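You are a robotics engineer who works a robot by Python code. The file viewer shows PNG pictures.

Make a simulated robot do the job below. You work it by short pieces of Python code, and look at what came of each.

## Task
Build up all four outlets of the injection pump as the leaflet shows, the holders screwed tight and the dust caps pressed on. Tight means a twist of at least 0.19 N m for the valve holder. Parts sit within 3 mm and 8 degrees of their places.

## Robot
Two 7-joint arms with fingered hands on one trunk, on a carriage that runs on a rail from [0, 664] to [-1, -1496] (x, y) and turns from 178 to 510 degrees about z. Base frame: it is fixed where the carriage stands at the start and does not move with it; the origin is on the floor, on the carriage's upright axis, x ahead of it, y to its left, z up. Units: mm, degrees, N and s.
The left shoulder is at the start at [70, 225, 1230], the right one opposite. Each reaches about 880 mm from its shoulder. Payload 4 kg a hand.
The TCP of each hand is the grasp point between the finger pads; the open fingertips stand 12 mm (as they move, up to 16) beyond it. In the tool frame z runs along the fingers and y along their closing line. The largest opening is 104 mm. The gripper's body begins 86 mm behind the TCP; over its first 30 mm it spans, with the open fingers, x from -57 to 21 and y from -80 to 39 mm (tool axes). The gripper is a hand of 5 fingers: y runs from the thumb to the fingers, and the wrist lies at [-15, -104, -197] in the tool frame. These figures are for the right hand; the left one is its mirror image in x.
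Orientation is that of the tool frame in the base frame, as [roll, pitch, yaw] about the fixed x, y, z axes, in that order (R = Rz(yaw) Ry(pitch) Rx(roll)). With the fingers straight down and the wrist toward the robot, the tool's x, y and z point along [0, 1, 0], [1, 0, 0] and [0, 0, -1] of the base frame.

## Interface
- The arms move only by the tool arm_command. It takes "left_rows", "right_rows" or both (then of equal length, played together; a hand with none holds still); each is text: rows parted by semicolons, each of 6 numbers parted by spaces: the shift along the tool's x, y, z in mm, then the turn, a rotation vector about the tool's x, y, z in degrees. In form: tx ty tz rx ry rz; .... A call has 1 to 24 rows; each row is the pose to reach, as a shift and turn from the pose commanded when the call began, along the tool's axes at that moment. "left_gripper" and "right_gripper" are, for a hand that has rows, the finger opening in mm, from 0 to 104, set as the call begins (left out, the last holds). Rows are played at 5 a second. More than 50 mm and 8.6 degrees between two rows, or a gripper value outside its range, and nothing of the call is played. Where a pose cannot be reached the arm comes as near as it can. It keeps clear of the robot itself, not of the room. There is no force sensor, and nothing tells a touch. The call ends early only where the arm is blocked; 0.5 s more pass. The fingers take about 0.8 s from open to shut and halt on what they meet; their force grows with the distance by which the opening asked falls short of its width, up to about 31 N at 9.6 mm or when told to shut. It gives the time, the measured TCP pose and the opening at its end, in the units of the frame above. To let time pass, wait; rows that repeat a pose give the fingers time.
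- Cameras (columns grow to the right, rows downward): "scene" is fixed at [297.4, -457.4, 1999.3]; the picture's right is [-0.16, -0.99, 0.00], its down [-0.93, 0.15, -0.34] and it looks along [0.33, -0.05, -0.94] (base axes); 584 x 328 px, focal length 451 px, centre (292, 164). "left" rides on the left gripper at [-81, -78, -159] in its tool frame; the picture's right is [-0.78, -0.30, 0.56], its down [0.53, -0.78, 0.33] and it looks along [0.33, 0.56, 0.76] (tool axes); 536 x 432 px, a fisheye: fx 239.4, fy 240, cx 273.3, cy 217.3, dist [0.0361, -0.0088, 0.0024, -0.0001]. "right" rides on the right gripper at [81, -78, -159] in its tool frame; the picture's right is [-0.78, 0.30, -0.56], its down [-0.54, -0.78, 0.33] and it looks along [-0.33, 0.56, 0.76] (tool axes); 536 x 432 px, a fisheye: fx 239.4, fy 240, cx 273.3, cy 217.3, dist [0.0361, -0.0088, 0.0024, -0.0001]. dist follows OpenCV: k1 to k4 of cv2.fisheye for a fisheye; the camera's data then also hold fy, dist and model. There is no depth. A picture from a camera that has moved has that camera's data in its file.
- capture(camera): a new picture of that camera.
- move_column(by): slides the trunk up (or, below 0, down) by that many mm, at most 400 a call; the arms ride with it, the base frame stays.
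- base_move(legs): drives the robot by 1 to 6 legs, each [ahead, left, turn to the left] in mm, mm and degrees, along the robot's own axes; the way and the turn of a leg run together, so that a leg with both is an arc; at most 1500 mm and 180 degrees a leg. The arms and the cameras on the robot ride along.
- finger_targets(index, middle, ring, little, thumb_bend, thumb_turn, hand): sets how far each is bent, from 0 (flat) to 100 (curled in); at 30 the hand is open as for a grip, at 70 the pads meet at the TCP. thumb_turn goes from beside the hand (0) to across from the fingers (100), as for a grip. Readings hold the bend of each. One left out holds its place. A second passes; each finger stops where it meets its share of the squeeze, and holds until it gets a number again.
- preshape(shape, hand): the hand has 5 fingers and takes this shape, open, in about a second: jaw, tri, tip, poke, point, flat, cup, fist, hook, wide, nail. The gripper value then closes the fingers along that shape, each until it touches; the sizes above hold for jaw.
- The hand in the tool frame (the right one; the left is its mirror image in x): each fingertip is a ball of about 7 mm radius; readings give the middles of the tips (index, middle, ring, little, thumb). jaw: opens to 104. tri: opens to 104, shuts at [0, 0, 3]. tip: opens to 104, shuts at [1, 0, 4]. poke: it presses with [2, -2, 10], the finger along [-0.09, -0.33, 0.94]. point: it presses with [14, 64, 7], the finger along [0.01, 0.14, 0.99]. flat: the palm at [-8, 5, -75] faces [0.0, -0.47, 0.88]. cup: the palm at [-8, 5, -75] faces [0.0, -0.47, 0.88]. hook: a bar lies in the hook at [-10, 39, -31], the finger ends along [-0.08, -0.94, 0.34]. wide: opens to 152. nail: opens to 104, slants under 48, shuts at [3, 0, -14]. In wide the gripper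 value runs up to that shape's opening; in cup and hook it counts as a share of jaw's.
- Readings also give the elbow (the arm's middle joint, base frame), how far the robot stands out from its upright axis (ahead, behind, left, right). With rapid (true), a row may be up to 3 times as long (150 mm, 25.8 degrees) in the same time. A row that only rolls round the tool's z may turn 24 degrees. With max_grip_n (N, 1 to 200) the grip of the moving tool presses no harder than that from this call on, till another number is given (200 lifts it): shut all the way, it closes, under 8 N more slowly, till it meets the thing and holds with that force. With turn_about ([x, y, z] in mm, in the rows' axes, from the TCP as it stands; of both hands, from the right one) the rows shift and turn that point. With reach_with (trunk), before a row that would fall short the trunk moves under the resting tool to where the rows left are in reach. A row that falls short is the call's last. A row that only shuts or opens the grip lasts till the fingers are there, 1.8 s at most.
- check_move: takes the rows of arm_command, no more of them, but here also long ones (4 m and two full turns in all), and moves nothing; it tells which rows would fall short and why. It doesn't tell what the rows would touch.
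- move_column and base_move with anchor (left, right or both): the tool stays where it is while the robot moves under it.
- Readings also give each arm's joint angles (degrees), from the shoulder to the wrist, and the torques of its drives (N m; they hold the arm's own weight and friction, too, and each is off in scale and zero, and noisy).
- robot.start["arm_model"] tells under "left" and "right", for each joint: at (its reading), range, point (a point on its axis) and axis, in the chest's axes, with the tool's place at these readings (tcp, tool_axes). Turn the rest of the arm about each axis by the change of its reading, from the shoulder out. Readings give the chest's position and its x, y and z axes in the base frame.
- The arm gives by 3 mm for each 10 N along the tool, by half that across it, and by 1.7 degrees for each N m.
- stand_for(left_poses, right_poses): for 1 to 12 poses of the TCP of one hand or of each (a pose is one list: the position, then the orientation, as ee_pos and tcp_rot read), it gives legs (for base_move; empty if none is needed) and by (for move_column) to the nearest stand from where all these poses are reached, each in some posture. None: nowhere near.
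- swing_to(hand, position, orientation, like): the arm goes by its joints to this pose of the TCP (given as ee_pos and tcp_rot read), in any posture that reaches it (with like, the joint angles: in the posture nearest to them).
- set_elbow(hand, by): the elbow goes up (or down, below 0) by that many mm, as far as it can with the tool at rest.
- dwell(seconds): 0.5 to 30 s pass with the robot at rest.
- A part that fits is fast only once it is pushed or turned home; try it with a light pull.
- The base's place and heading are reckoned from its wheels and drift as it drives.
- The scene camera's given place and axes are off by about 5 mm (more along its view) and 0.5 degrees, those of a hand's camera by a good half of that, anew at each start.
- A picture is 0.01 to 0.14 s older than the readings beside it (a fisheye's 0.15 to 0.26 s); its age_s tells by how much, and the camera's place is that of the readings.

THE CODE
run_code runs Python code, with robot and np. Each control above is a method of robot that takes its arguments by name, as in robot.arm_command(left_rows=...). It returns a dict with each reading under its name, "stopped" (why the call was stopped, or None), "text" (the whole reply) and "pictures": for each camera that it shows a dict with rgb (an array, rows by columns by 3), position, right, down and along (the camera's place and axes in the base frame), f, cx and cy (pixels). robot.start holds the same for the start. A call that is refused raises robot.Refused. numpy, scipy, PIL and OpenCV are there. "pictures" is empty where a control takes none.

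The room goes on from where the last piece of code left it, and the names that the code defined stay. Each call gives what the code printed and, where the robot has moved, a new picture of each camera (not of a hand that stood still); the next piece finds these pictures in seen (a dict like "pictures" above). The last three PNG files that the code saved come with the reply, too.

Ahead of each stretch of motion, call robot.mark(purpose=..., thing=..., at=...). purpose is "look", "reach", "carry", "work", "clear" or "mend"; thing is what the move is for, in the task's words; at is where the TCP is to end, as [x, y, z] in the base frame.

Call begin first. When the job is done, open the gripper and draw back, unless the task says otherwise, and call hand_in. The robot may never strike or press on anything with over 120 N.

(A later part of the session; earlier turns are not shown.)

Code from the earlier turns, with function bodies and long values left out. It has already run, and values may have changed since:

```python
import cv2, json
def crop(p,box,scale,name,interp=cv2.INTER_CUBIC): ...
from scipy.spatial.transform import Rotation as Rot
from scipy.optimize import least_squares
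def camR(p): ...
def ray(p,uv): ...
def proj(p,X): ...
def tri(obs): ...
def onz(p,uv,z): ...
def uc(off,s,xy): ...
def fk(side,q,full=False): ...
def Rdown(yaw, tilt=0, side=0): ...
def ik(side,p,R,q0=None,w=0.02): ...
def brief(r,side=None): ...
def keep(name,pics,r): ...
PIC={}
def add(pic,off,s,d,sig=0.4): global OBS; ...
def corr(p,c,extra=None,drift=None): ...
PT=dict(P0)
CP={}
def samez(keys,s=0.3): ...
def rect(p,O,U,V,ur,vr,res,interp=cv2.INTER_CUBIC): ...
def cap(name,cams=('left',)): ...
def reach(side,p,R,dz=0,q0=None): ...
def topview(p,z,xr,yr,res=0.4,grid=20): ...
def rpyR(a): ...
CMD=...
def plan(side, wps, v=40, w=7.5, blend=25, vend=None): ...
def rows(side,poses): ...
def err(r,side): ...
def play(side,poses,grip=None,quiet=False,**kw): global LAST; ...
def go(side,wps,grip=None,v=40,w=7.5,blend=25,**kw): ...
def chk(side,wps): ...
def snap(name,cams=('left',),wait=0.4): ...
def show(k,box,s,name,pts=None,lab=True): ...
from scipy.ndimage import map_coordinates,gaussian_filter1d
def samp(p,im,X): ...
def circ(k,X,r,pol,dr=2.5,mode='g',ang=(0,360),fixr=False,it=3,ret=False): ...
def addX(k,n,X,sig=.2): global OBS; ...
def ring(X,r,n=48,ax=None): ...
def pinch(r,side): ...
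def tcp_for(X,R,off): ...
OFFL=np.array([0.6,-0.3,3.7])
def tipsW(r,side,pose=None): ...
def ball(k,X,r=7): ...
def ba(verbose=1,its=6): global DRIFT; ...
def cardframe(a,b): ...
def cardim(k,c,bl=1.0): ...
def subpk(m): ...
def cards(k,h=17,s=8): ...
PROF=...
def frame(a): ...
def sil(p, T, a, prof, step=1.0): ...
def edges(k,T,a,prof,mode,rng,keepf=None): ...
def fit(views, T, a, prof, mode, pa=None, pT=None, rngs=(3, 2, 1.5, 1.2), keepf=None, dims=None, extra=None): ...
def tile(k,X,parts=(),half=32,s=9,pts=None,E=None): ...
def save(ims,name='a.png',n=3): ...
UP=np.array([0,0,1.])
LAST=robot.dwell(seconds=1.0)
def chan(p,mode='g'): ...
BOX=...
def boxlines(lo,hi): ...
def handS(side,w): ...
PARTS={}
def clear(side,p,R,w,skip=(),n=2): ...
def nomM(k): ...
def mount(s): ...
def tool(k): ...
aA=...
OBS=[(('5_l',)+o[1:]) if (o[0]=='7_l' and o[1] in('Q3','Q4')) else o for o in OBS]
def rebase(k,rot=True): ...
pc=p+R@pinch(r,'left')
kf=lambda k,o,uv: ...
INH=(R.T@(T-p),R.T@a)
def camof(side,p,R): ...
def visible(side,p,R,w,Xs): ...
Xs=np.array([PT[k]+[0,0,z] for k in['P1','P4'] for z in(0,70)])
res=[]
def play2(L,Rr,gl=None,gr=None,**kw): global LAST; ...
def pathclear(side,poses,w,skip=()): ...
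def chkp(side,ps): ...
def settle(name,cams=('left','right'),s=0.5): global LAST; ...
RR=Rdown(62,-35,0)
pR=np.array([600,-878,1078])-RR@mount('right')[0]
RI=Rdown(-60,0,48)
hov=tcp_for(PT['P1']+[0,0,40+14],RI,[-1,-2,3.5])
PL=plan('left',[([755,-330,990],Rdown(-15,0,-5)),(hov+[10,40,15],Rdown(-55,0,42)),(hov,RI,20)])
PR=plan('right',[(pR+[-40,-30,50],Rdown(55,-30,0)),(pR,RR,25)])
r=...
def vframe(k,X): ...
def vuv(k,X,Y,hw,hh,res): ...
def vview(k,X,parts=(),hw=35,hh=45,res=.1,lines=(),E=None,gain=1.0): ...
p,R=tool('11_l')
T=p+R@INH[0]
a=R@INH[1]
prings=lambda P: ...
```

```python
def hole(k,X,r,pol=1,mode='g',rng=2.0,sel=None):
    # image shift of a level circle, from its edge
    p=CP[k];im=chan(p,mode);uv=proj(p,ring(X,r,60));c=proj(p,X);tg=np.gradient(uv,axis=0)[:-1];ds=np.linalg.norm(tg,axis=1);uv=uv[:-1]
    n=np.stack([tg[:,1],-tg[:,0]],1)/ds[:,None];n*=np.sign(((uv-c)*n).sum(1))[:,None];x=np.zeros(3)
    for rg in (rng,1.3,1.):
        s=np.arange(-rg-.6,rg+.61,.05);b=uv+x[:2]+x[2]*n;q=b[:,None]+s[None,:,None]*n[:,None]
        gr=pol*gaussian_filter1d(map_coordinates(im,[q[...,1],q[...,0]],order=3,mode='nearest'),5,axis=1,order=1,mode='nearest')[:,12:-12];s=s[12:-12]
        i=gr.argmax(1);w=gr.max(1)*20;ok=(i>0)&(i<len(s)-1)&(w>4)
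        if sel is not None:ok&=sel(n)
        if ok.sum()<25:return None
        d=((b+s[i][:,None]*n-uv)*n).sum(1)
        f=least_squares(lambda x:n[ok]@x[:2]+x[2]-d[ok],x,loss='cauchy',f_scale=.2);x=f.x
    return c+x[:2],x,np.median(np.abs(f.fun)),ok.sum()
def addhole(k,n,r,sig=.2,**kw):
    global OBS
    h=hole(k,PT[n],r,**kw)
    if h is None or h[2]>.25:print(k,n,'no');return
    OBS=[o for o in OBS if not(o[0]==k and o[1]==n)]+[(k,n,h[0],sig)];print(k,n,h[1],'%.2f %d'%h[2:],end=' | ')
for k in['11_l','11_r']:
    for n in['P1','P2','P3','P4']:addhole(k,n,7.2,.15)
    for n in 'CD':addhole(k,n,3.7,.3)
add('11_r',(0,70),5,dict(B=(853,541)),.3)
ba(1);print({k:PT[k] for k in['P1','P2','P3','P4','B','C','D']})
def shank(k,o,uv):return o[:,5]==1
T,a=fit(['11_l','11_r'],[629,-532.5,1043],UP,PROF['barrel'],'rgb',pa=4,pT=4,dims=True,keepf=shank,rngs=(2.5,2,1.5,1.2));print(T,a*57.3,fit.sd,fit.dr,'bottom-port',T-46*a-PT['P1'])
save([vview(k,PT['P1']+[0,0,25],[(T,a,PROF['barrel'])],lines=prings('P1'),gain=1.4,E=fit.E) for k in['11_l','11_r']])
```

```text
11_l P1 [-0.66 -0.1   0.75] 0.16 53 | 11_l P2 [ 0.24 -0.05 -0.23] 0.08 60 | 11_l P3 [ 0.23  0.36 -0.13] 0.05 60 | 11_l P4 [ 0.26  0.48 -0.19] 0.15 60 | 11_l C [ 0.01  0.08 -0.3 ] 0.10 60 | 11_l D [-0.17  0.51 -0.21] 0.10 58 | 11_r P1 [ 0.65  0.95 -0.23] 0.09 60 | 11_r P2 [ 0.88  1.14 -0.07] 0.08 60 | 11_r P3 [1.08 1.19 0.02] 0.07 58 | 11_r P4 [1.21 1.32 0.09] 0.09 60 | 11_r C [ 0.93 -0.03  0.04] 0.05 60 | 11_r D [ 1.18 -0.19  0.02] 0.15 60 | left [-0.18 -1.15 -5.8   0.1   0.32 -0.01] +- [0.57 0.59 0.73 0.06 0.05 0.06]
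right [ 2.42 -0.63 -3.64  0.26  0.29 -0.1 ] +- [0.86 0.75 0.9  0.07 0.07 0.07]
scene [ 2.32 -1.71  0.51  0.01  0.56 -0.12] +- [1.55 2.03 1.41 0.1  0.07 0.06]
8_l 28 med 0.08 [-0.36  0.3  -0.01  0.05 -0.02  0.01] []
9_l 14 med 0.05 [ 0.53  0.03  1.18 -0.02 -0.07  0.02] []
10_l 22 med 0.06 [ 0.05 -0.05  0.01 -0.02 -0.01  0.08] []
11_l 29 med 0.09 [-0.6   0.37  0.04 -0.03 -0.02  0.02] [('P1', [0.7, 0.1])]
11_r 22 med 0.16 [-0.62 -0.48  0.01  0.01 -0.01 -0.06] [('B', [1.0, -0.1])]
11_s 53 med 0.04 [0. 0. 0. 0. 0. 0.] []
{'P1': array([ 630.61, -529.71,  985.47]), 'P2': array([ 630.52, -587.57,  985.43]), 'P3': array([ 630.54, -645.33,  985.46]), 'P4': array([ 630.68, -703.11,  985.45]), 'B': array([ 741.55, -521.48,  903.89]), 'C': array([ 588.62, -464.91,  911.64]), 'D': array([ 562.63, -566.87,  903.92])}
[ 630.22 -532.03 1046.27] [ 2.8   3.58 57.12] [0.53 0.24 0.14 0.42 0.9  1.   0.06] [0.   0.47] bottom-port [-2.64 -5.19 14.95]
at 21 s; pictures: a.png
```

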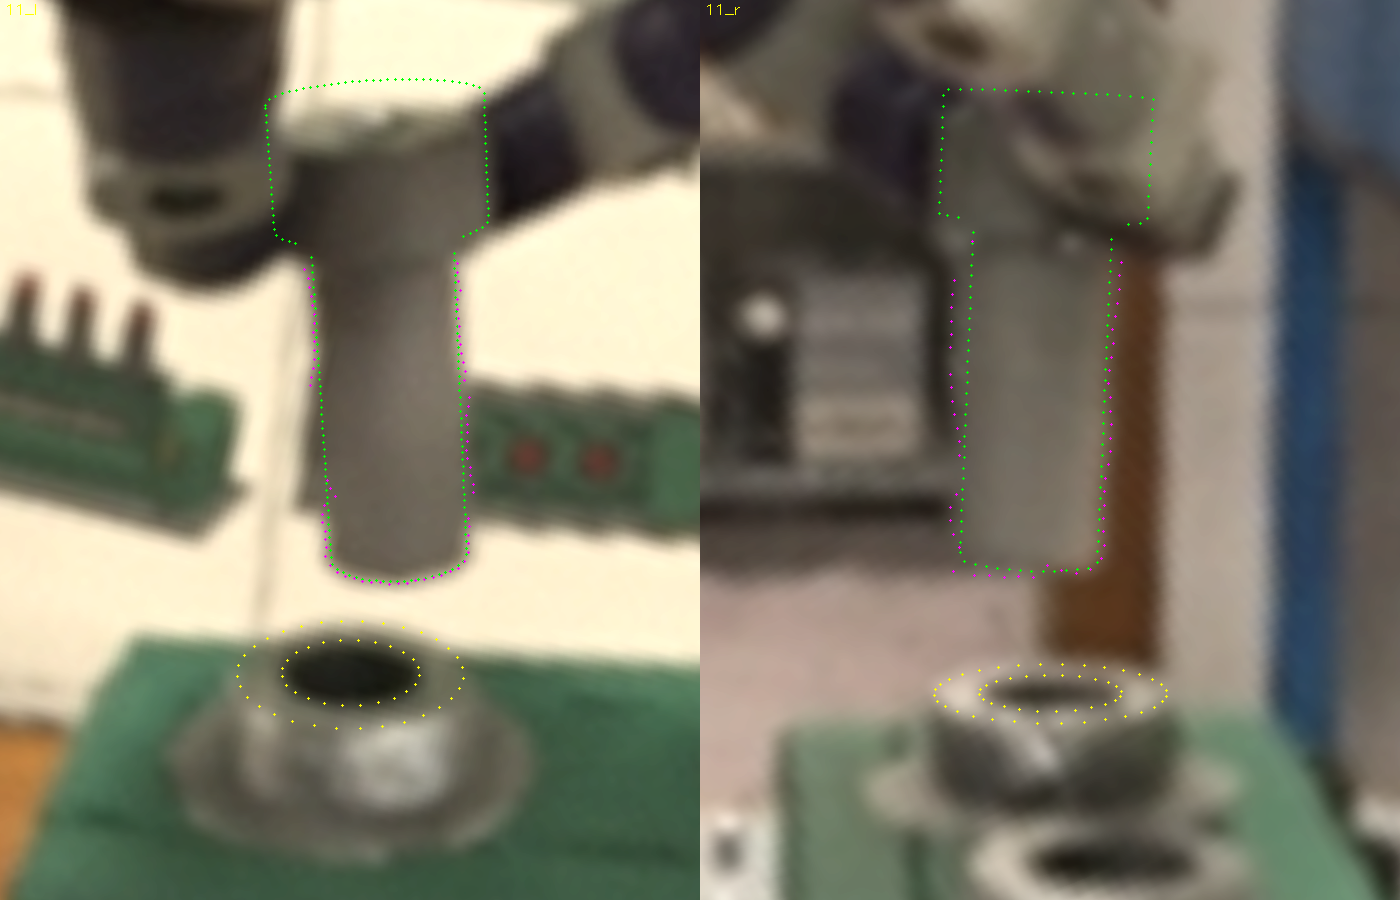

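```python
OBS=[o for o in OBS if (o[0],o[1]) not in[('11_l','P1'),('11_r','B')]];ba(0)
PROF={'barrel':[(10.2,0,11.7),(6.9,11.7,43.7)],'valve':[(3.3,0,8.6),(7.1,8.6,18),(3.3,18,31.2)],'spring':[(5.9,0,18.4)],'cap':[(9.4,0,14.8)],'holder':[(6.4,0,12.5),(13.1,12.5,45),(15.5,45,68)]}
LEN={k:v[-1][2] for k,v in PROF.items()}
ZT=PT['B'][2]-43.7;print(ZT)
T,a=fit(['11_l','11_r'],T-2.3*a,a,PROF['barrel'],'rgb',pa=4,pT=4,dims=True,keepf=shank,rngs=(2,1.5,1.2,1.));print(T,a*57.3,fit.sd,fit.dr,'bottom-port',T-43.7*a-PT['P1'])
def inhand(k,T,a):
    p,R=tool(k);return R.T@(T-p),R.T@a
def aim(side,T,a,L,B,rot=1.0):
    # pose (in commanded terms) that puts the part's lower end at B, its axis upright; T,a as measured at the present command
    p,R=CMD[side];v=np.cross(a,UP);D=Rot.from_rotvec(v/max(np.linalg.norm(v),1e-9)*np.arcsin(np.linalg.norm(v))*rot).as_matrix()
    return np.asarray(B)+D@(p-(T-L*a)),D@R
rebase('11_l');rebase('11_r');print(inhand('11_l',T,a),pinch(LAST,'left'))
p,R=aim('left',T,a,43.7,PT['P1']+[0,0,4.5])
r=go('left',[(p,R)],v=6,w=2.5)
print(settle('12'))
def refresh(name,holes=('P1','P2','P3','P4'),skip=(),r=7.2):
    for c in 'lr':
        k=name+'_'+c
        if k not in PIC:continue
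        for n in holes:
            if n not in skip:
                uv=proj(CP[k],PT[n])
                if 15<uv[1]<417 and np.hypot(*(uv-[273,217]))<250:addhole(k,n,r,.2)
    ba(0);print()
refresh('12',skip=['P1'])
T,a=fit(['12_l','12_r'],PT['P1']+[0,0,48.2],UP,PROF['barrel'],'rgb',pa=3,pT=3,dims=True,keepf=lambda k,o,uv:(o[:,5]==1)&((o[:,2]>-42.5)|(k[-1]=='r')),rngs=(2,1.5,1.2,1.));print(T,a*57.3,fit.sd,fit.dr,'bottom-port',T-43.7*a-PT['P1'])
print(tool('12_l')[0]-CMD['left'][0],inhand('12_l',T,a))
save([vview(k,PT['P1']+[0,0,20],[(T,a,PROF['barrel'])],lines=prings('P1'),gain=1.4,E=fit.E) for k in['12_l','12_r']])
```

```text
860.236156924946
[ 630.53 -532.15 1043.96] [ 3.58  3.59 57.08] [0.52 0.23 0.15 0.43 0.94 1.   0.06] [0.   0.33] bottom-port [-2.71 -5.31 15.08]
rebase 11_l [ 1.73  0.38 -0.27] [-0.21  0.25  0.27]
rebase 11_r [ 0.62 -1.5  -1.41] [-0.01 -0.22  0.19]
(array([ 2.01, -0.03, -2.  ]), array([ 0.79, -0.02, -0.61])) [-1.45 -2.    3.45]
t 21.7 left cmd [ 630.82 -529.36 1030.73] err [-1.02 -0.24 -0.63] [0.11 0.05 0.02] w 14.6 chest z 1224.0
[20, 14]
12_l P2 [ 0.55  0.72 -0.12] 0.10 57 | 12_l P3 [ 0.36  0.61 -0.19] 0.09 60 | 12_l P4 [0.21 0.76 0.12] 0.19 58 | 12_r P2 [ 0.06  0.38 -0.06] 0.09 60 | 12_r P3 [ 0.11  0.21 -0.  ] 0.06 60 | 12_r P4 [0.06 0.21 0.1 ] 0.10 60 | 
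[ 631.36 -529.18 1031.89] [ 0.28 -0.18 57.3 ] [0.44 0.23 0.27 0.48 0.84 1.   0.06] [0.   0.36] bottom-port [0.46 0.42 2.87]
[0.49 0.51 0.04] (array([ 0.81,  0.29, -0.78]), array([ 0.8 , -0.02, -0.6 ]))
at 22 s; pictures: scene, left, a.png
```

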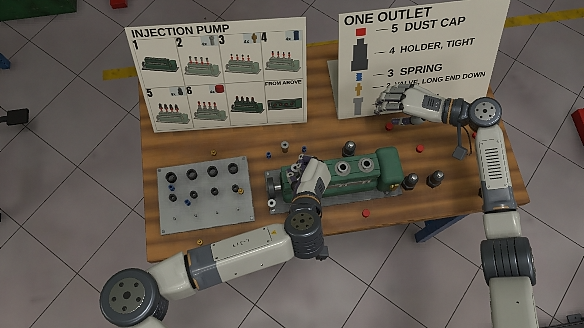

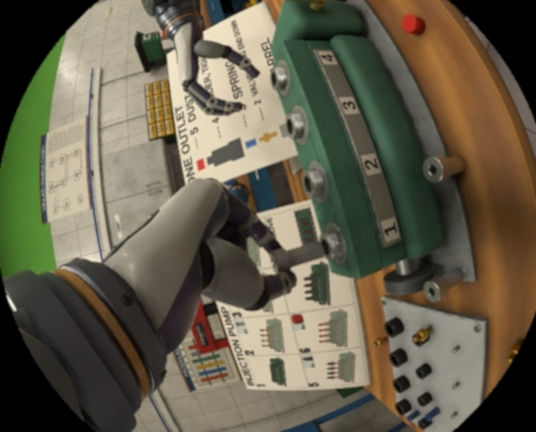

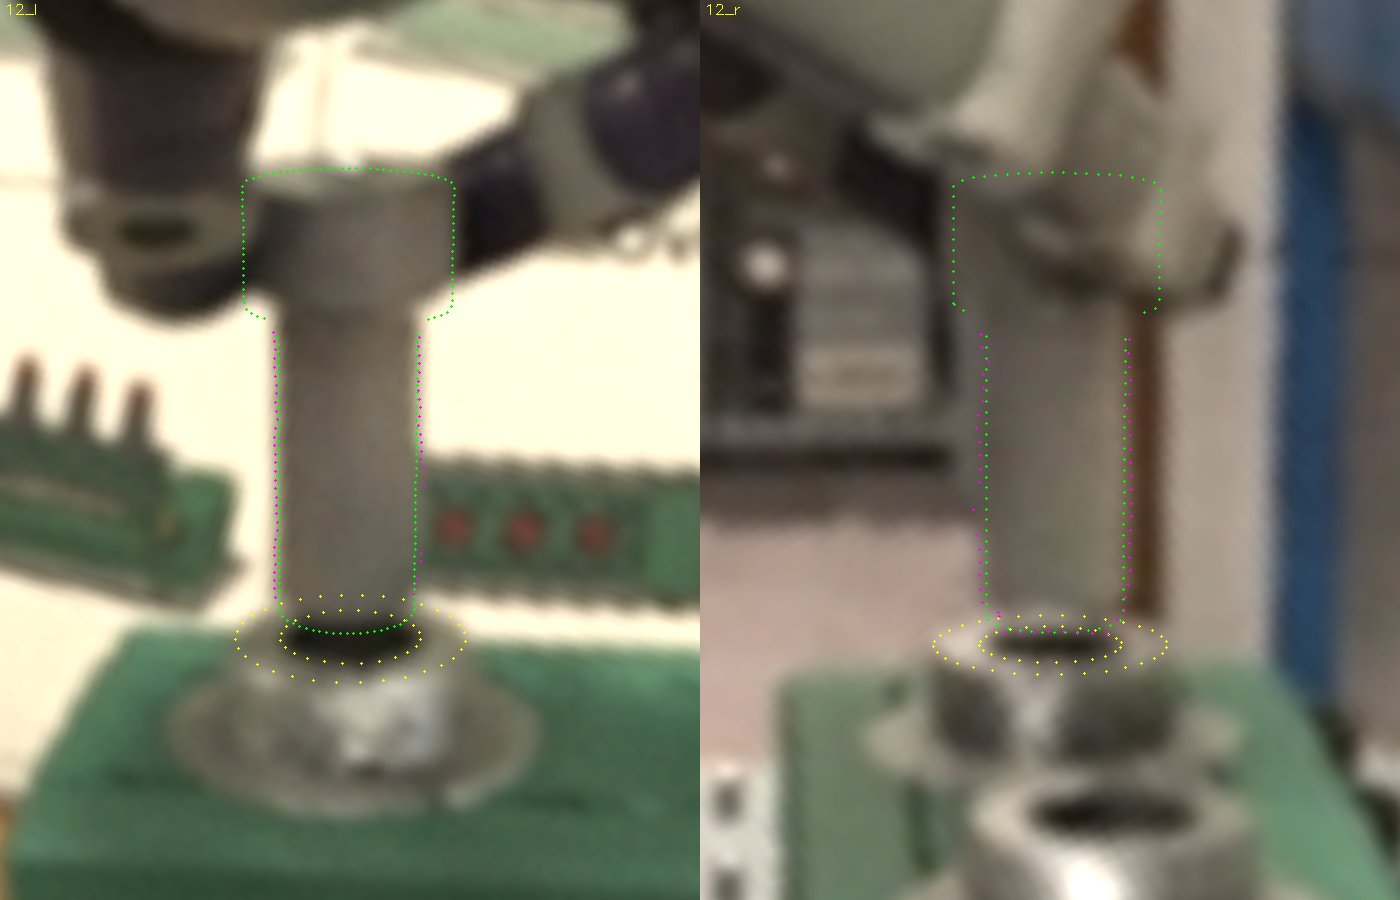

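```python
robot.mark(purpose='carry',thing='barrel',at=list(CMD['left'][0]+[0,0,-36]))
p,R=CMD['left']
r=play('left',[(p+[-.4,-.4,-z],R) for z in (2,5,8,12)])
snap('13',('left','right'));print(cards('13_l'),cards('13_r'));ba(0)
T=PT['P1']+[0,0,36.2]
save([vview(k,PT['P1']+[0,0,20],[(T,UP,PROF['barrel'])],lines=prings('P1'),gain=1.4) for k in['13_l','13_r']])
```

```text
t 23.5 left cmd [ 630.42 -529.76 1018.73] err [-0.62  0.06 -1.73] [ 0.01 -0.01 -0.04] w 14.6 chest z 1224.0
20 15
at 23 s; pictures: scene, left, a.png
```

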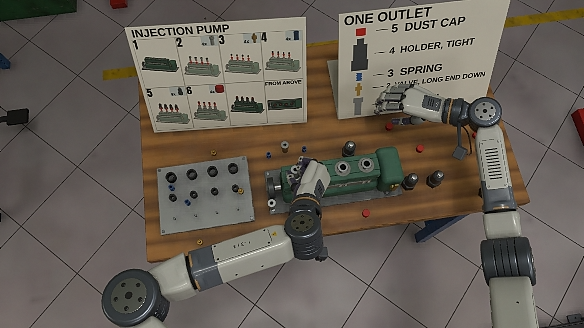

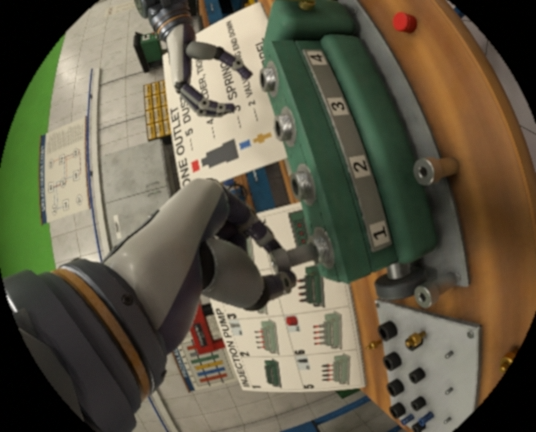

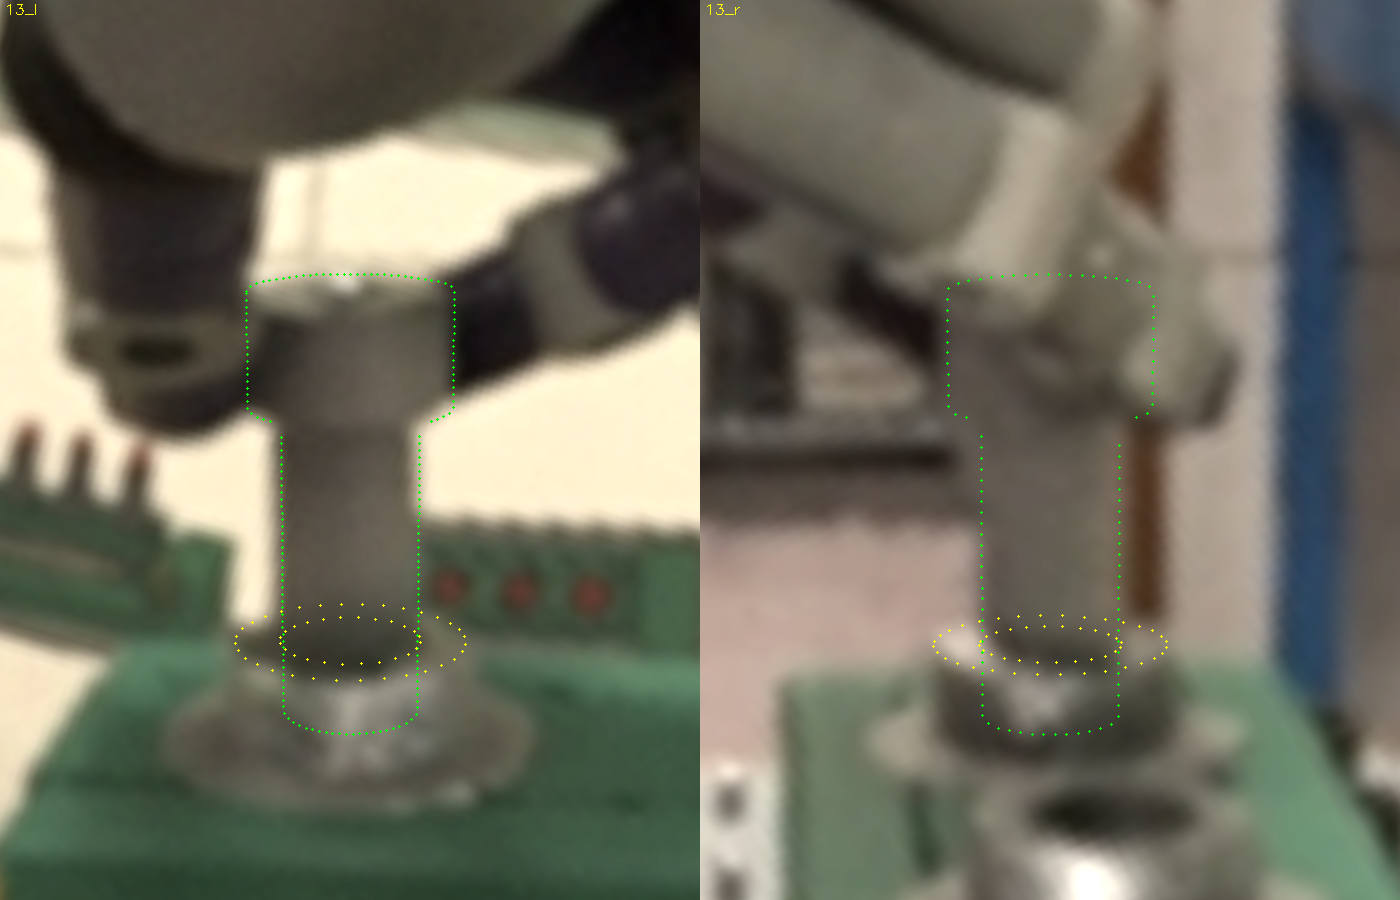

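```python
BOX={k:(np.array(lo)+[0,-1.6,0],np.array(hi)+[0,-1.6,3.5]) for k,(lo,hi) in BOX.items()}
def upd():
    for k in list(PARTS):
        if k in('B','C','D'):PARTS[k]=(*PT[k][:2],10.2,PT[k][2])
for k in list(PARTS):
    x,y,r_,z=PARTS[k]
    PARTS[k]=(*PT[k][:2],r_,PT[k][2]) if k[0] in 'BCDP' else ((*PT['U'+k[1]][:2],r_,PT['U'+k[1]][2]) if k[0]=='S' else (x,y-1,r_,z+4))
p,R=CMD['left']
r=play('left',[(p+[0,0,-z],R) for z in (5,11,17,21,24)])
robot.mark(purpose='clear',thing='barrel',at=list(CMD['left'][0]))
r=play('left',[CMD['left']],grip=30)
PARTS['P1']=(*PT['P1'][:2],11.8,PT['P1'][2]+11.7)
RC=Rdown(-110,0,30);gC=tcp_for(PT['C']-[0,0,5.5],RC,OFFL);p,R=CMD['left']
PL=plan('left',[(p+[-6,2,26],R,20),(gC+[-12,0,75],Rdown(-100,0,33)),(gC+[0,0,22],RC,22)])
print(len(PL),pathclear('left',PL,30,['P1']),pathclear('left',PL[2:],30),[clear('left',gC+[0,0,z],RC,30,['C'],1) for z in(0,10)])
if chkp('left',PL):
    robot.mark(purpose='reach',thing='barrel',at=list(gC))
    r=play('left',PL);print(settle('14'))
    refresh('14',['P2','P3','P4'])
    t=tipsW(r,'left',tool('14_l'));print(tool('14_l')[0]-CMD['left'][0])
    save([tile('14_l',PT['C'],[(PT['C'],UP,PROF['barrel'])],50,9,dict(i=ball('14_l',t[0]),t=ball('14_l',t[4]))),vview('14_r',PT['P1']+[0,0,5],[(PT['P1']+[0,0,11.7],UP,PROF['barrel'][:1])],lines=prings('P1'),gain=1.4)])
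```

```text
t 24.8 left cmd [ 630.42 -529.76  994.73] err [-0.92 -0.24 -0.33] [ 0.01 -0.01 -0.04] w 14.4 chest z 1225.4
t 26.1 left cmd [ 630.42 -529.76  994.73] err [-1.22 -0.24  0.17] [ 0.01 -0.01 -0.04] w 29.9 chest z 1225.4
11 (5.8, 'lower', 0, 10) (0.9, 'P1', 0, 1) [[(5.8, 'lower', 0)], [(5.8, 'lower', 0)]]
every row is in reach
t 28.7 left cmd [ 586.56 -464.24  931.24] err [-0.46 -1.16  0.96] [-0.12 -0.06 -0.05] w 29.8 chest z 1222.4
[6, 16]
14_l P2 no
14_l P3 no
14_l P4 no
14_r P2 [ 0.25  0.22 -0.11] 0.05 60 | 14_r P3 [ 0.22  0.1  -0.05] 0.10 60 | 14_r P4 [0.12 0.1  0.13] 0.11 60 | 
[-0.14  0.13  1.67]
at 29 s; pictures: scene, left, a.png
```

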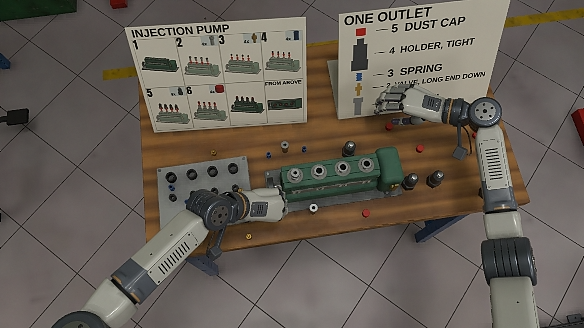

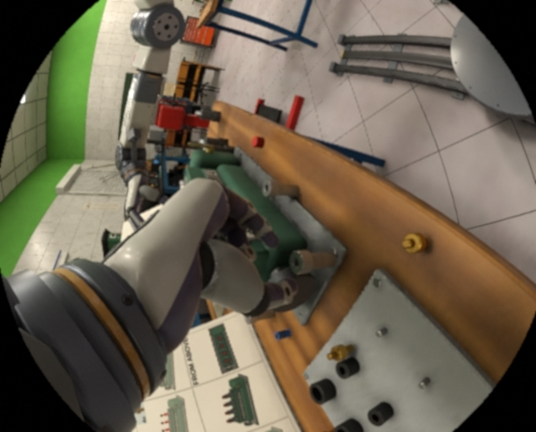

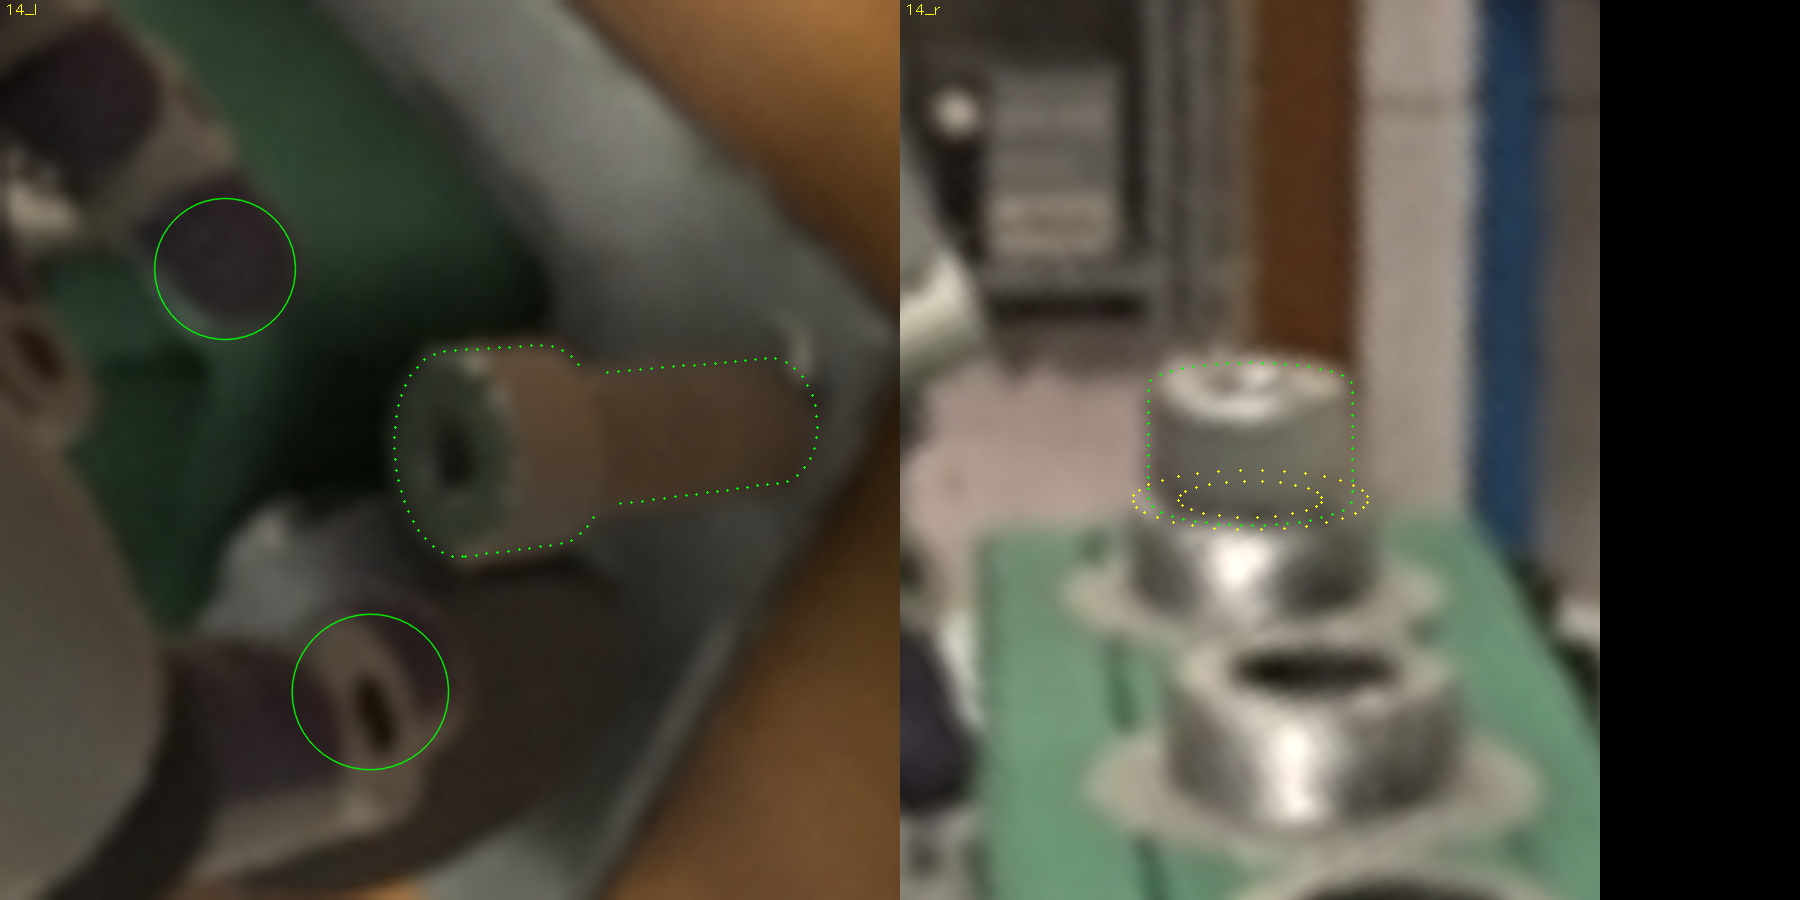

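```python
OFFL=np.array([0,0,3.6])
addhole('14_l','C',3.7,.3);ba(0);rebase('14_l')
gC=tcp_for(PT['C']-[0,0,5.8],RC,OFFL)
robot.mark(purpose='reach',thing='barrel',at=list(gC))
r=go('left',[(gC,RC)],v=9)
r=play('left',[CMD['left']]*2,grip=0,max_grip_n=15);print(r['left_fingertips'])
RI=Rdown(-65,0,30);hov=tcp_for(PT['P2']+[0,0,37.9+5],RI,OFFL)
PL=plan('left',[(gC+[0,0,25],RC,15),(gC+[-6,0,105],Rdown(-105,0,30),35),(hov+[-10,25,22],Rdown(-70,0,30)),(hov+[0,0,10],RI,20),(hov,RI,8)],blend=18)
del PARTS['C']
def partclear(poses,off,rad,skip=()):
    # lowest point of a carried part against the pump and parts
    out=[]
    for i,(p,R) in enumerate(poses):
        C=p+R@OFFL-[0,0,off];d=[]
        for k,(lo,hi) in BOX.items():
            q=np.maximum(lo-C,C-np.array(hi));d.append((max(np.hypot(max(q[0],0),max(q[1],0))-rad,q[2]),k,i))
        for k,(x,y,r_,z) in PARTS.items():
            if k not in skip:d.append((max(np.hypot(C[0]-x,C[1]-y)-r_-rad,C[2]-z),k,i))
        out.append(min(d))
    return [(round(float(a),1),k) for a,k,i in out]
print(len(PL),pathclear('left',PL,20),partclear(PL,37.9,7))
```

```text
14_l C [ 0.18  0.06 -0.4 ] 0.10 60 | rebase 14_l [-0.12  0.1   1.7 ] [-0.07 -0.01  0.01]
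t 30.5 left cmd [ 586.92 -463.95  909.13] err [-0.02 -0.45 -1.23] [-0.08  0.03  0.05] w 29.8 chest z 1226.3
t 32.0 left cmd [ 586.92 -463.95  909.13] err [ 0.08 -0.45 -1.63] [-0.13  0.15 -0.1 ] w 16.4 chest z 1225.9
[[0.2, 15.9, 4.1], [7.8, -3.1, -54.5], [25.4, -6.7, -60.6], [35.6, -8.3, -66.7], [-0.1, -13.8, 2.7]]
13 (5.5, 'disc', 7, 0) [(7.4, 'disc'), (7.5, 'disc'), (9.1, 'disc'), (23.2, 'disc'), (22.2, 'upper'), (10.3, 'upper'), (16.6, 'P1'), (3.6, 'P1'), (10.4, 'P1'), (21.0, 'P1'), (15.4, 'P2'), (8.8, 'P2'), (5.0, 'P2')]
at 32 s; pictures: scene, left
```

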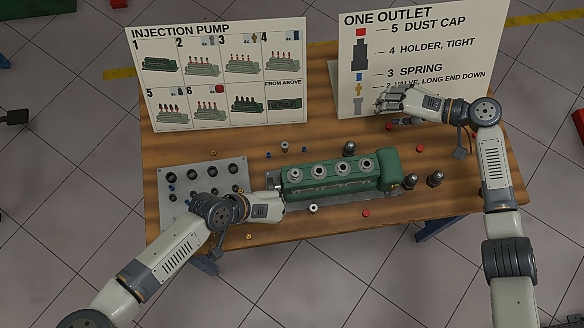

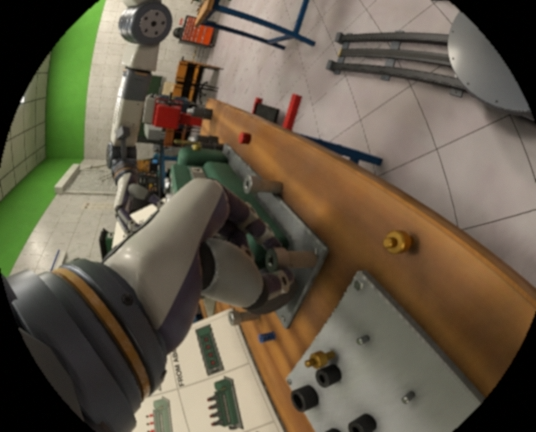

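```python
PL=plan('left',[(gC+[0,0,25],RC,15),(gC+[-8,0,140],Rdown(-100,0,30),40),(hov+[-8,18,26],Rdown(-70,0,30)),(hov+[0,0,10],RI,20),(hov,RI,8)],blend=25)
print(len(PL),pathclear('left',PL,20),partclear(PL,37.9,7))
robot.mark(purpose='carry',thing='barrel',at=list(hov-[0,0,37]))
r=play('left',PL);print(r['left_fingertips']);print(settle('15'))
refresh('15',['P3','P4'])
def measure(name,kind,T,a=UP,mode='rgb',keepf=None,pa=3,pT=3,rngs=(2.5,2,1.5,1.2,1.),side='left',tgt=None,**kw):
    T,a=fit([name+'_l',name+'_r'],T,a,PROF[kind],mode,pa=pa,pT=pT,dims=True,keepf=keepf,rngs=rngs,**kw)
    B=T-LEN[kind]*a;ih=inhand(name+'_'+side[0],T,a)
    print('tilt',a[:2]*57.3,'end-target',B-tgt,'sd',fit.sd,'dr',fit.dr,'inhand',ih[0],ih[1],'tool-cmd',tool(name+'_'+side[0])[0]-CMD[side][0])
    return T,a
p,R=tool('15_l')
T,a=measure('15','barrel',p+R@OFFL+[0,0,5.8],keepf=lambda k,o,uv:(o[:,5]==1)&((o[:,2]>-42.5)|(k[-1]=='r')),tgt=PT['P2'],pT=[3,3,1])
save([vview(k,PT['P2']+[0,0,20],[(T,a,PROF['barrel'])],lines=prings('P2'),gain=1.4,E=fit.E) for k in['15_l','15_r']])
```

```text
13 (5.5, 'disc', 7, 0) [(7.4, 'disc'), (7.5, 'disc'), (8.9, 'disc'), (23.7, 'lower'), (30.5, 'upper'), (35.2, 'upper'), (23.5, 'P1'), (16.1, 'P1'), (17.8, 'P1'), (24.1, 'P1'), (15.8, 'P2'), (8.8, 'P2'), (5.0, 'P2')]
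t 34.9 left cmd [ 629.   -588.1  1031.57] err [-0.6  -1.1  -0.57] [ 0.16 -0.14  0.05] w 16.7 chest z 1221.4
[[0.2, 15.9, 4.1], [8.3, -1.2, -58.7], [25.4, -5.3, -64.8], [37.1, -5.5, -70.2], [-0.1, -13.8, 2.7]]
[22, 15]
15_l P3 [ 1.01  1.73 -0.19] 0.11 60 | 15_l P4 [ 0.92  1.47 -0.28] 0.06 60 | 15_r P3 [ 0.5  -0.64  0.04] 0.13 60 | 15_r P4 [ 0.31 -0.77  0.15] 0.15 60 | 
tilt [ 0.5  -1.49] end-target [-0.65 -1.37  4.45] sd [0.39 0.39 0.26 0.76 0.77 1.   0.06] dr [0.   0.34] inhand [ 1.54  2.13 -1.96] [ 0.5   0.03 -0.87] tool-cmd [ 0.23  0.22 -0.43]
at 35 s; pictures: scene, left, a.png
```

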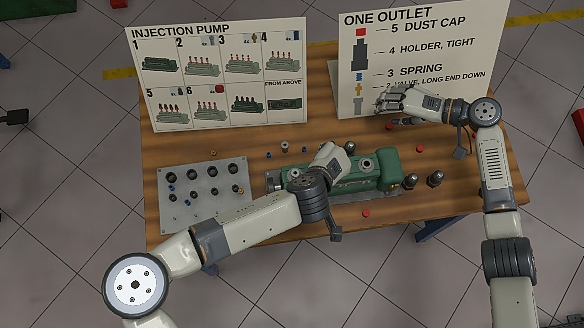

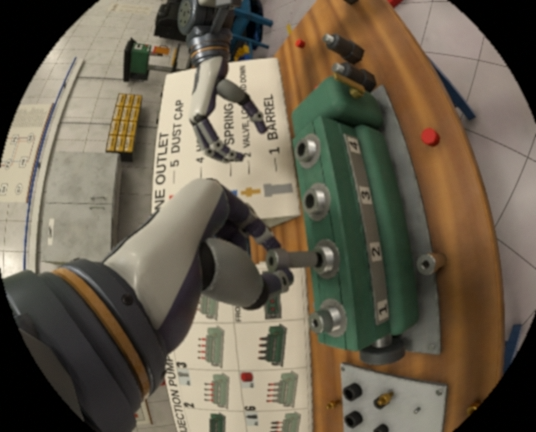

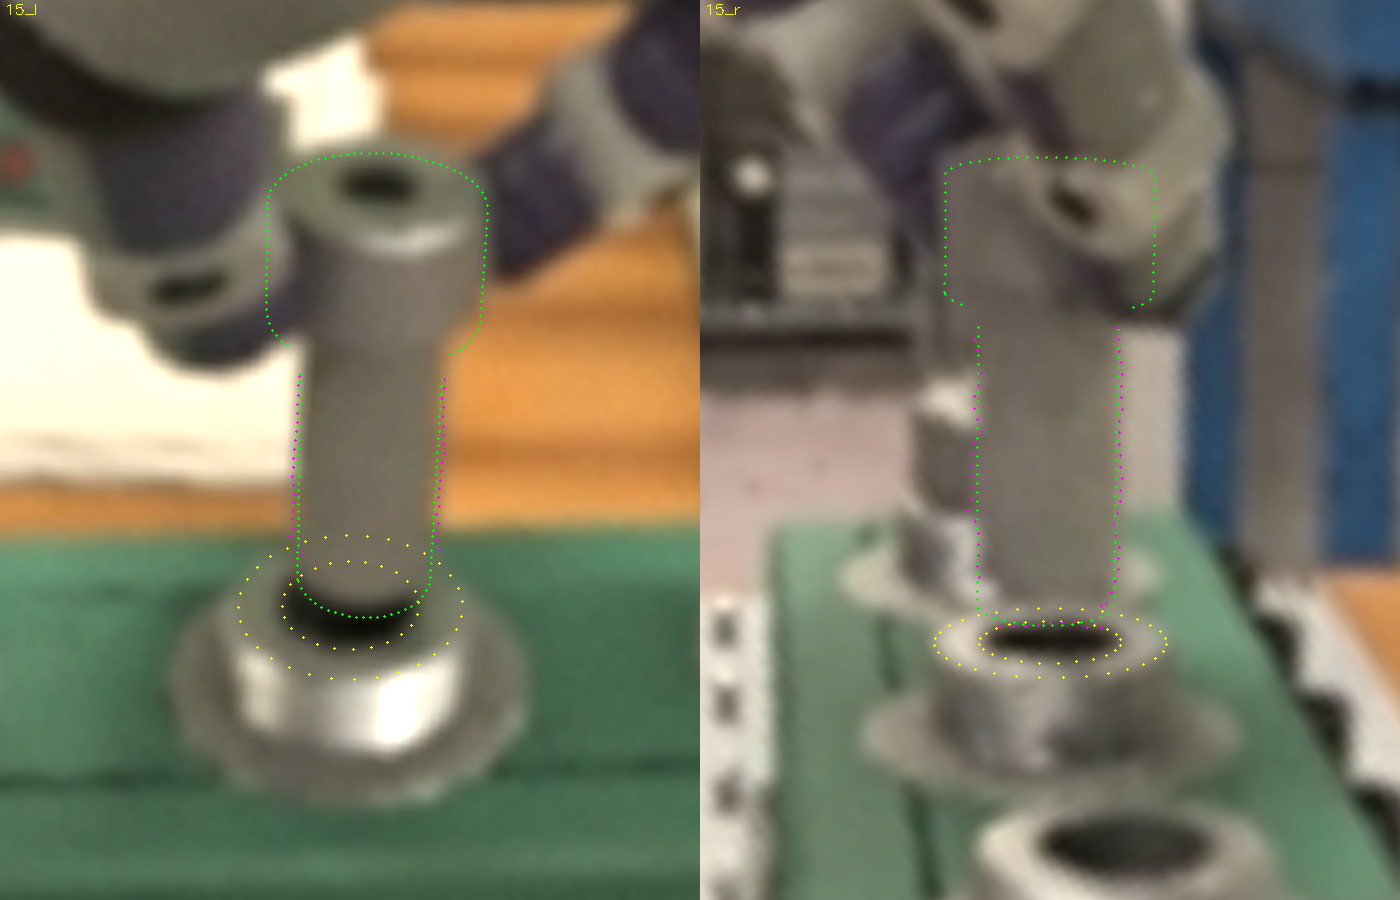

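```python
def enter(side,T,a,L,P,zs,rot=1.0):
    # rows that put the part's lower end on the axis of P at the heights zs above it
    return play(side,[aim(side,T,a,L,P+[0,0,z],rot) for z in zs])
T=T+[0,0,1.3]
r=enter('left',T,a,43.7,PT['P2'],[4,2,-1,-4,-7])
snap('16',('left','right'));cards('16_l'),cards('16_r');ba(0)
save([vview(k,PT['P2']+[0,0,20],[(PT['P2']+[0,0,36.7],UP,PROF['barrel'])],lines=prings('P2'),gain=1.4,res=.16) for k in['16_l','16_r']])
```

```text
t 36.8 left cmd [ 629.3  -585.68 1018.79] err [-0.   -0.82 -1.29] [0.31 0.16 0.1 ] w 16.7 chest z 1221.4
at 37 s; pictures: scene, left, a.png
```

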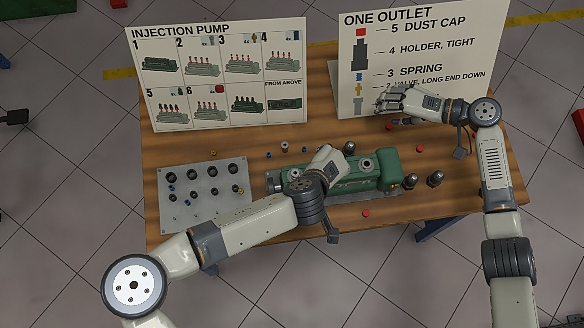

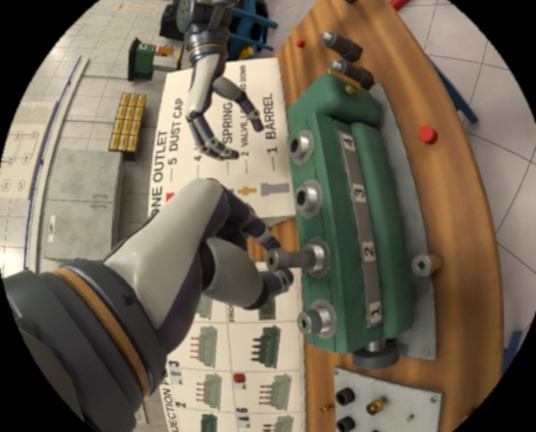

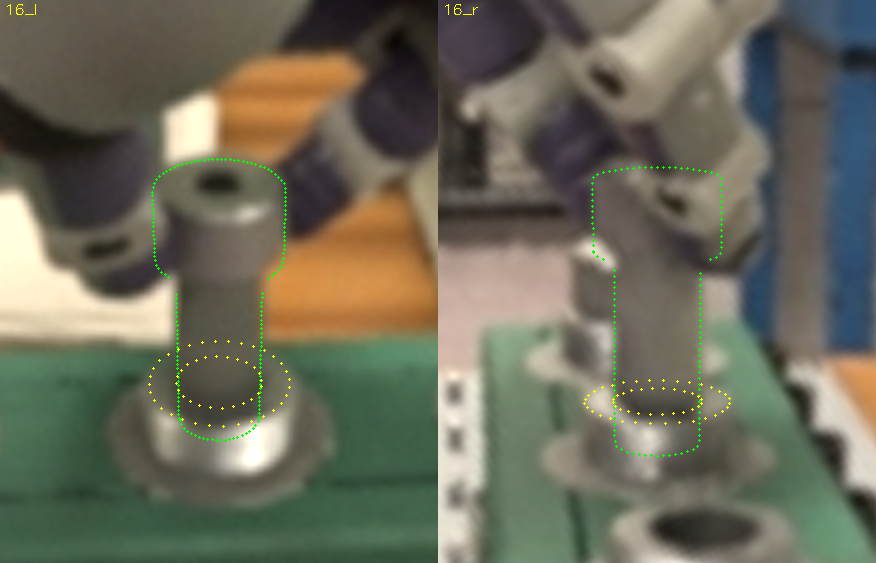

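```python
p,R=CMD['left']
r=play('left',[(p+[0,0,-z],R) for z in (5,12,18,22.5,25.2)])
robot.mark(purpose='clear',thing='barrel',at=list(CMD['left'][0]))
r=play('left',[CMD['left']],grip=30)
PARTS['P2']=(*PT['P2'][:2],11.8,PT['P2'][2]+11.7)
RD=Rdown(-88,0,32);gD=tcp_for(PT['D']-[0,0,5.8],RD,OFFL);p,R=CMD['left']
PL=plan('left',[(p+[0,0,28],R,16),([gD[0]-8,gD[1],1015],Rdown(-82,0,32),30),(gD+[-2,0,28],RD,32),(gD,RD,12)],blend=14)
print(len(PL),[clear('left',p,R,30,(),1)[0][:2] for p,R in PL])
if chkp('left',PL):
    robot.mark(purpose='reach',thing='barrel',at=list(gD))
    r=play('left',PL);snap('17',('left','right'));print(cards('17_l'),cards('17_r'));addhole('17_l','D',3.7,.3);ba(0)
    p,R=tool('17_l');print(p-CMD['left'][0],R.T@(PT['D']-[0,0,5.8]-p)-OFFL)
    save([vview(k,PT['D']-[0,0,10],[(PT['D'],UP,PROF['barrel'])],gain=1.4,res=.16) for k in['17_l','17_r']]+[vview('17_r',PT['P2']+[0,0,5],[(PT['P2']+[0,0,11.7],UP,PROF['barrel'][:1])],gain=1.4,res=.16)])
```

```text
t 38.2 left cmd [ 629.3  -585.68  993.59] err [-1.7  -2.22 -1.79] [0.35 0.07 0.1 ] w 15.8 chest z 1222.5
t 39.5 left cmd [ 629.3  -585.68  993.59] err [-1.   -0.52 -1.49] [0.31 0.16 0.1 ] w 31.2 chest z 1222.4
11 [(1.4, 'P2'), (10.0, 'P2'), (13.8, 'P2'), (27.8, 'P2'), (46.4, 'upper'), (36.5, 'upper'), (30.9, 'lower'), (16.9, 'D'), (8.3, 'D'), (4.1, 'D'), (4.1, 'D')]
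every row is in reach
t 42.1 left cmd [ 560.73 -566.53  901.37] err [-1.03 -1.27 -1.37] [0.25 0.21 0.06] w 31.2 chest z 1225.7
4 16
17_l D no
[-0.31  0.1  -0.37] [ 0.36  0.1  -0.16]
at 42 s; pictures: scene, left, a.png
```

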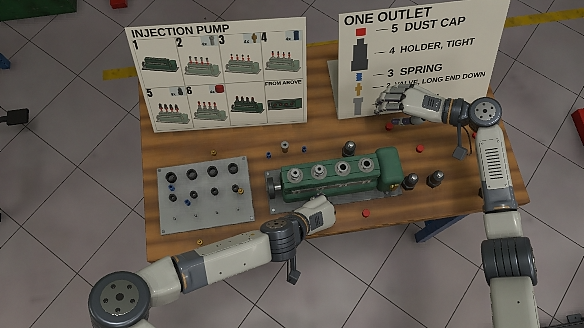

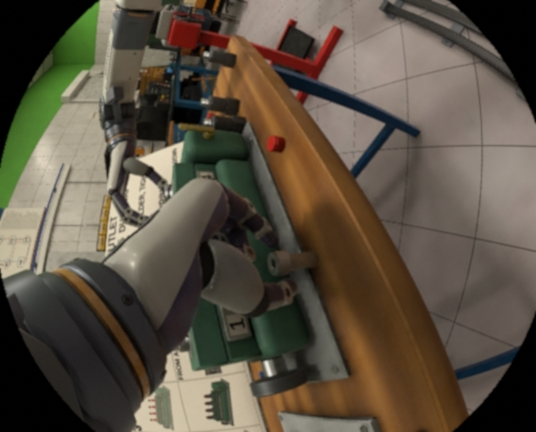

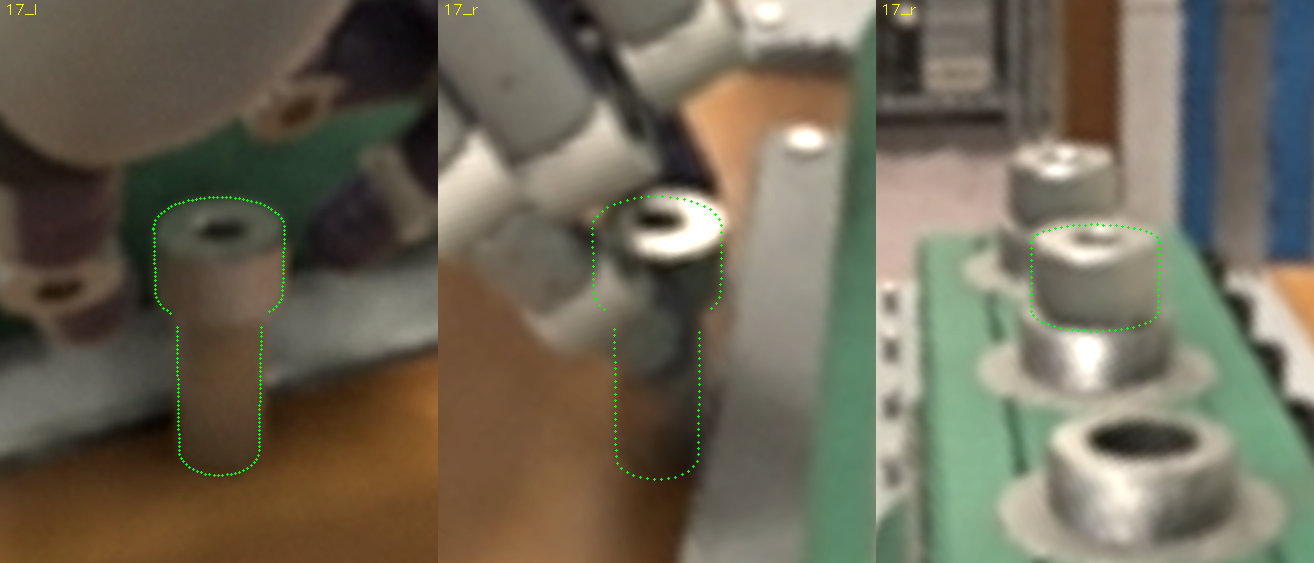

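```python
r=play('left',[CMD['left']]*2,grip=0,max_grip_n=15);print(r['left_fingertips'])
del PARTS['D']
RI=Rdown(-65,0,32);hov=tcp_for(PT['P3']+[0,0,37.9+5.5],RI,OFFL)
PL=plan('left',[(gD+[-2,0,25],RD,15),(gD+[0,-10,140],Rdown(-80,0,32),40),(hov+[-8,8,22],Rdown(-67,0,32)),(hov+[0,0,10],RI,20),(hov,RI,8)],blend=25)
print(len(PL),pathclear('left',PL,20),partclear(PL,37.9,7))
robot.mark(purpose='carry',thing='barrel',at=list(hov-[0,0,37]))
if r['left_gripper_width']>12:
    r=play('left',PL);print(r['left_fingertips']);print(settle('18'))
    refresh('18',['P4'])
    p,R=tool('18_l')
    T,a=measure('18','barrel',p+R@OFFL+[0,0,5.8],keepf=lambda k,o,uv:(o[:,5]==1)&((o[:,2]>-42.5)|(k[-1]=='l')),tgt=PT['P3'],pT=[3,3,1])
    save([vview(k,PT['P3']+[0,0,20],[(T,a,PROF['barrel'])],lines=prings('P3'),gain=1.4,E=fit.E) for k in['18_l','18_r']])
```

```text
t 43.8 left cmd [ 560.73 -566.53  901.37] err [-0.63 -0.97 -1.47] [0.25 0.21 0.06] w 17.9 chest z 1225.7
[[0.2, 14.8, 2.9], [9.3, -2.9, -55.4], [25.3, -7.1, -62.1], [34.9, -8.0, -68.2], [0.0, -14.1, 3.3]]
10 (19.1, 'upper', 18, 0) [(2.8, 'plate'), (17.5, 'plate'), (21.9, 'lower'), (21.7, 'lower'), (30.9, 'upper'), (27.0, 'P2'), (25.1, 'P3'), (18.4, 'P3'), (9.3, 'P3'), (5.3, 'P3')]
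t 46.3 left cmd [ 628.87 -645.79 1031.87] err [-0.27 -1.71 -1.67] [ 0.2  -0.24 -0.05] w 17.3 chest z 1223.6
[[1.0, 14.5, 3.9], [9.0, -1.5, -58.4], [25.4, -5.8, -64.6], [36.4, -4.5, -71.0], [-2.8, -15.0, 3.4]]
[15, 17]
18_l P4 [ 0.28 -1.2  -0.14] 0.05 60 | 18_r P4 [ 0.27 -0.44  0.19] 0.14 60 | 
tilt [ 0.37 -0.81] end-target [-0.12 -1.68  4.69] sd [0.31 0.35 0.21 0.65 0.57 1.   0.06] dr [0.   0.39] inhand [ 2.7   2.04 -2.77] [ 0.53  0.01 -0.85] tool-cmd [ 0.21 -0.06 -1.89]
at 47 s; pictures: scene, left, a.png
```

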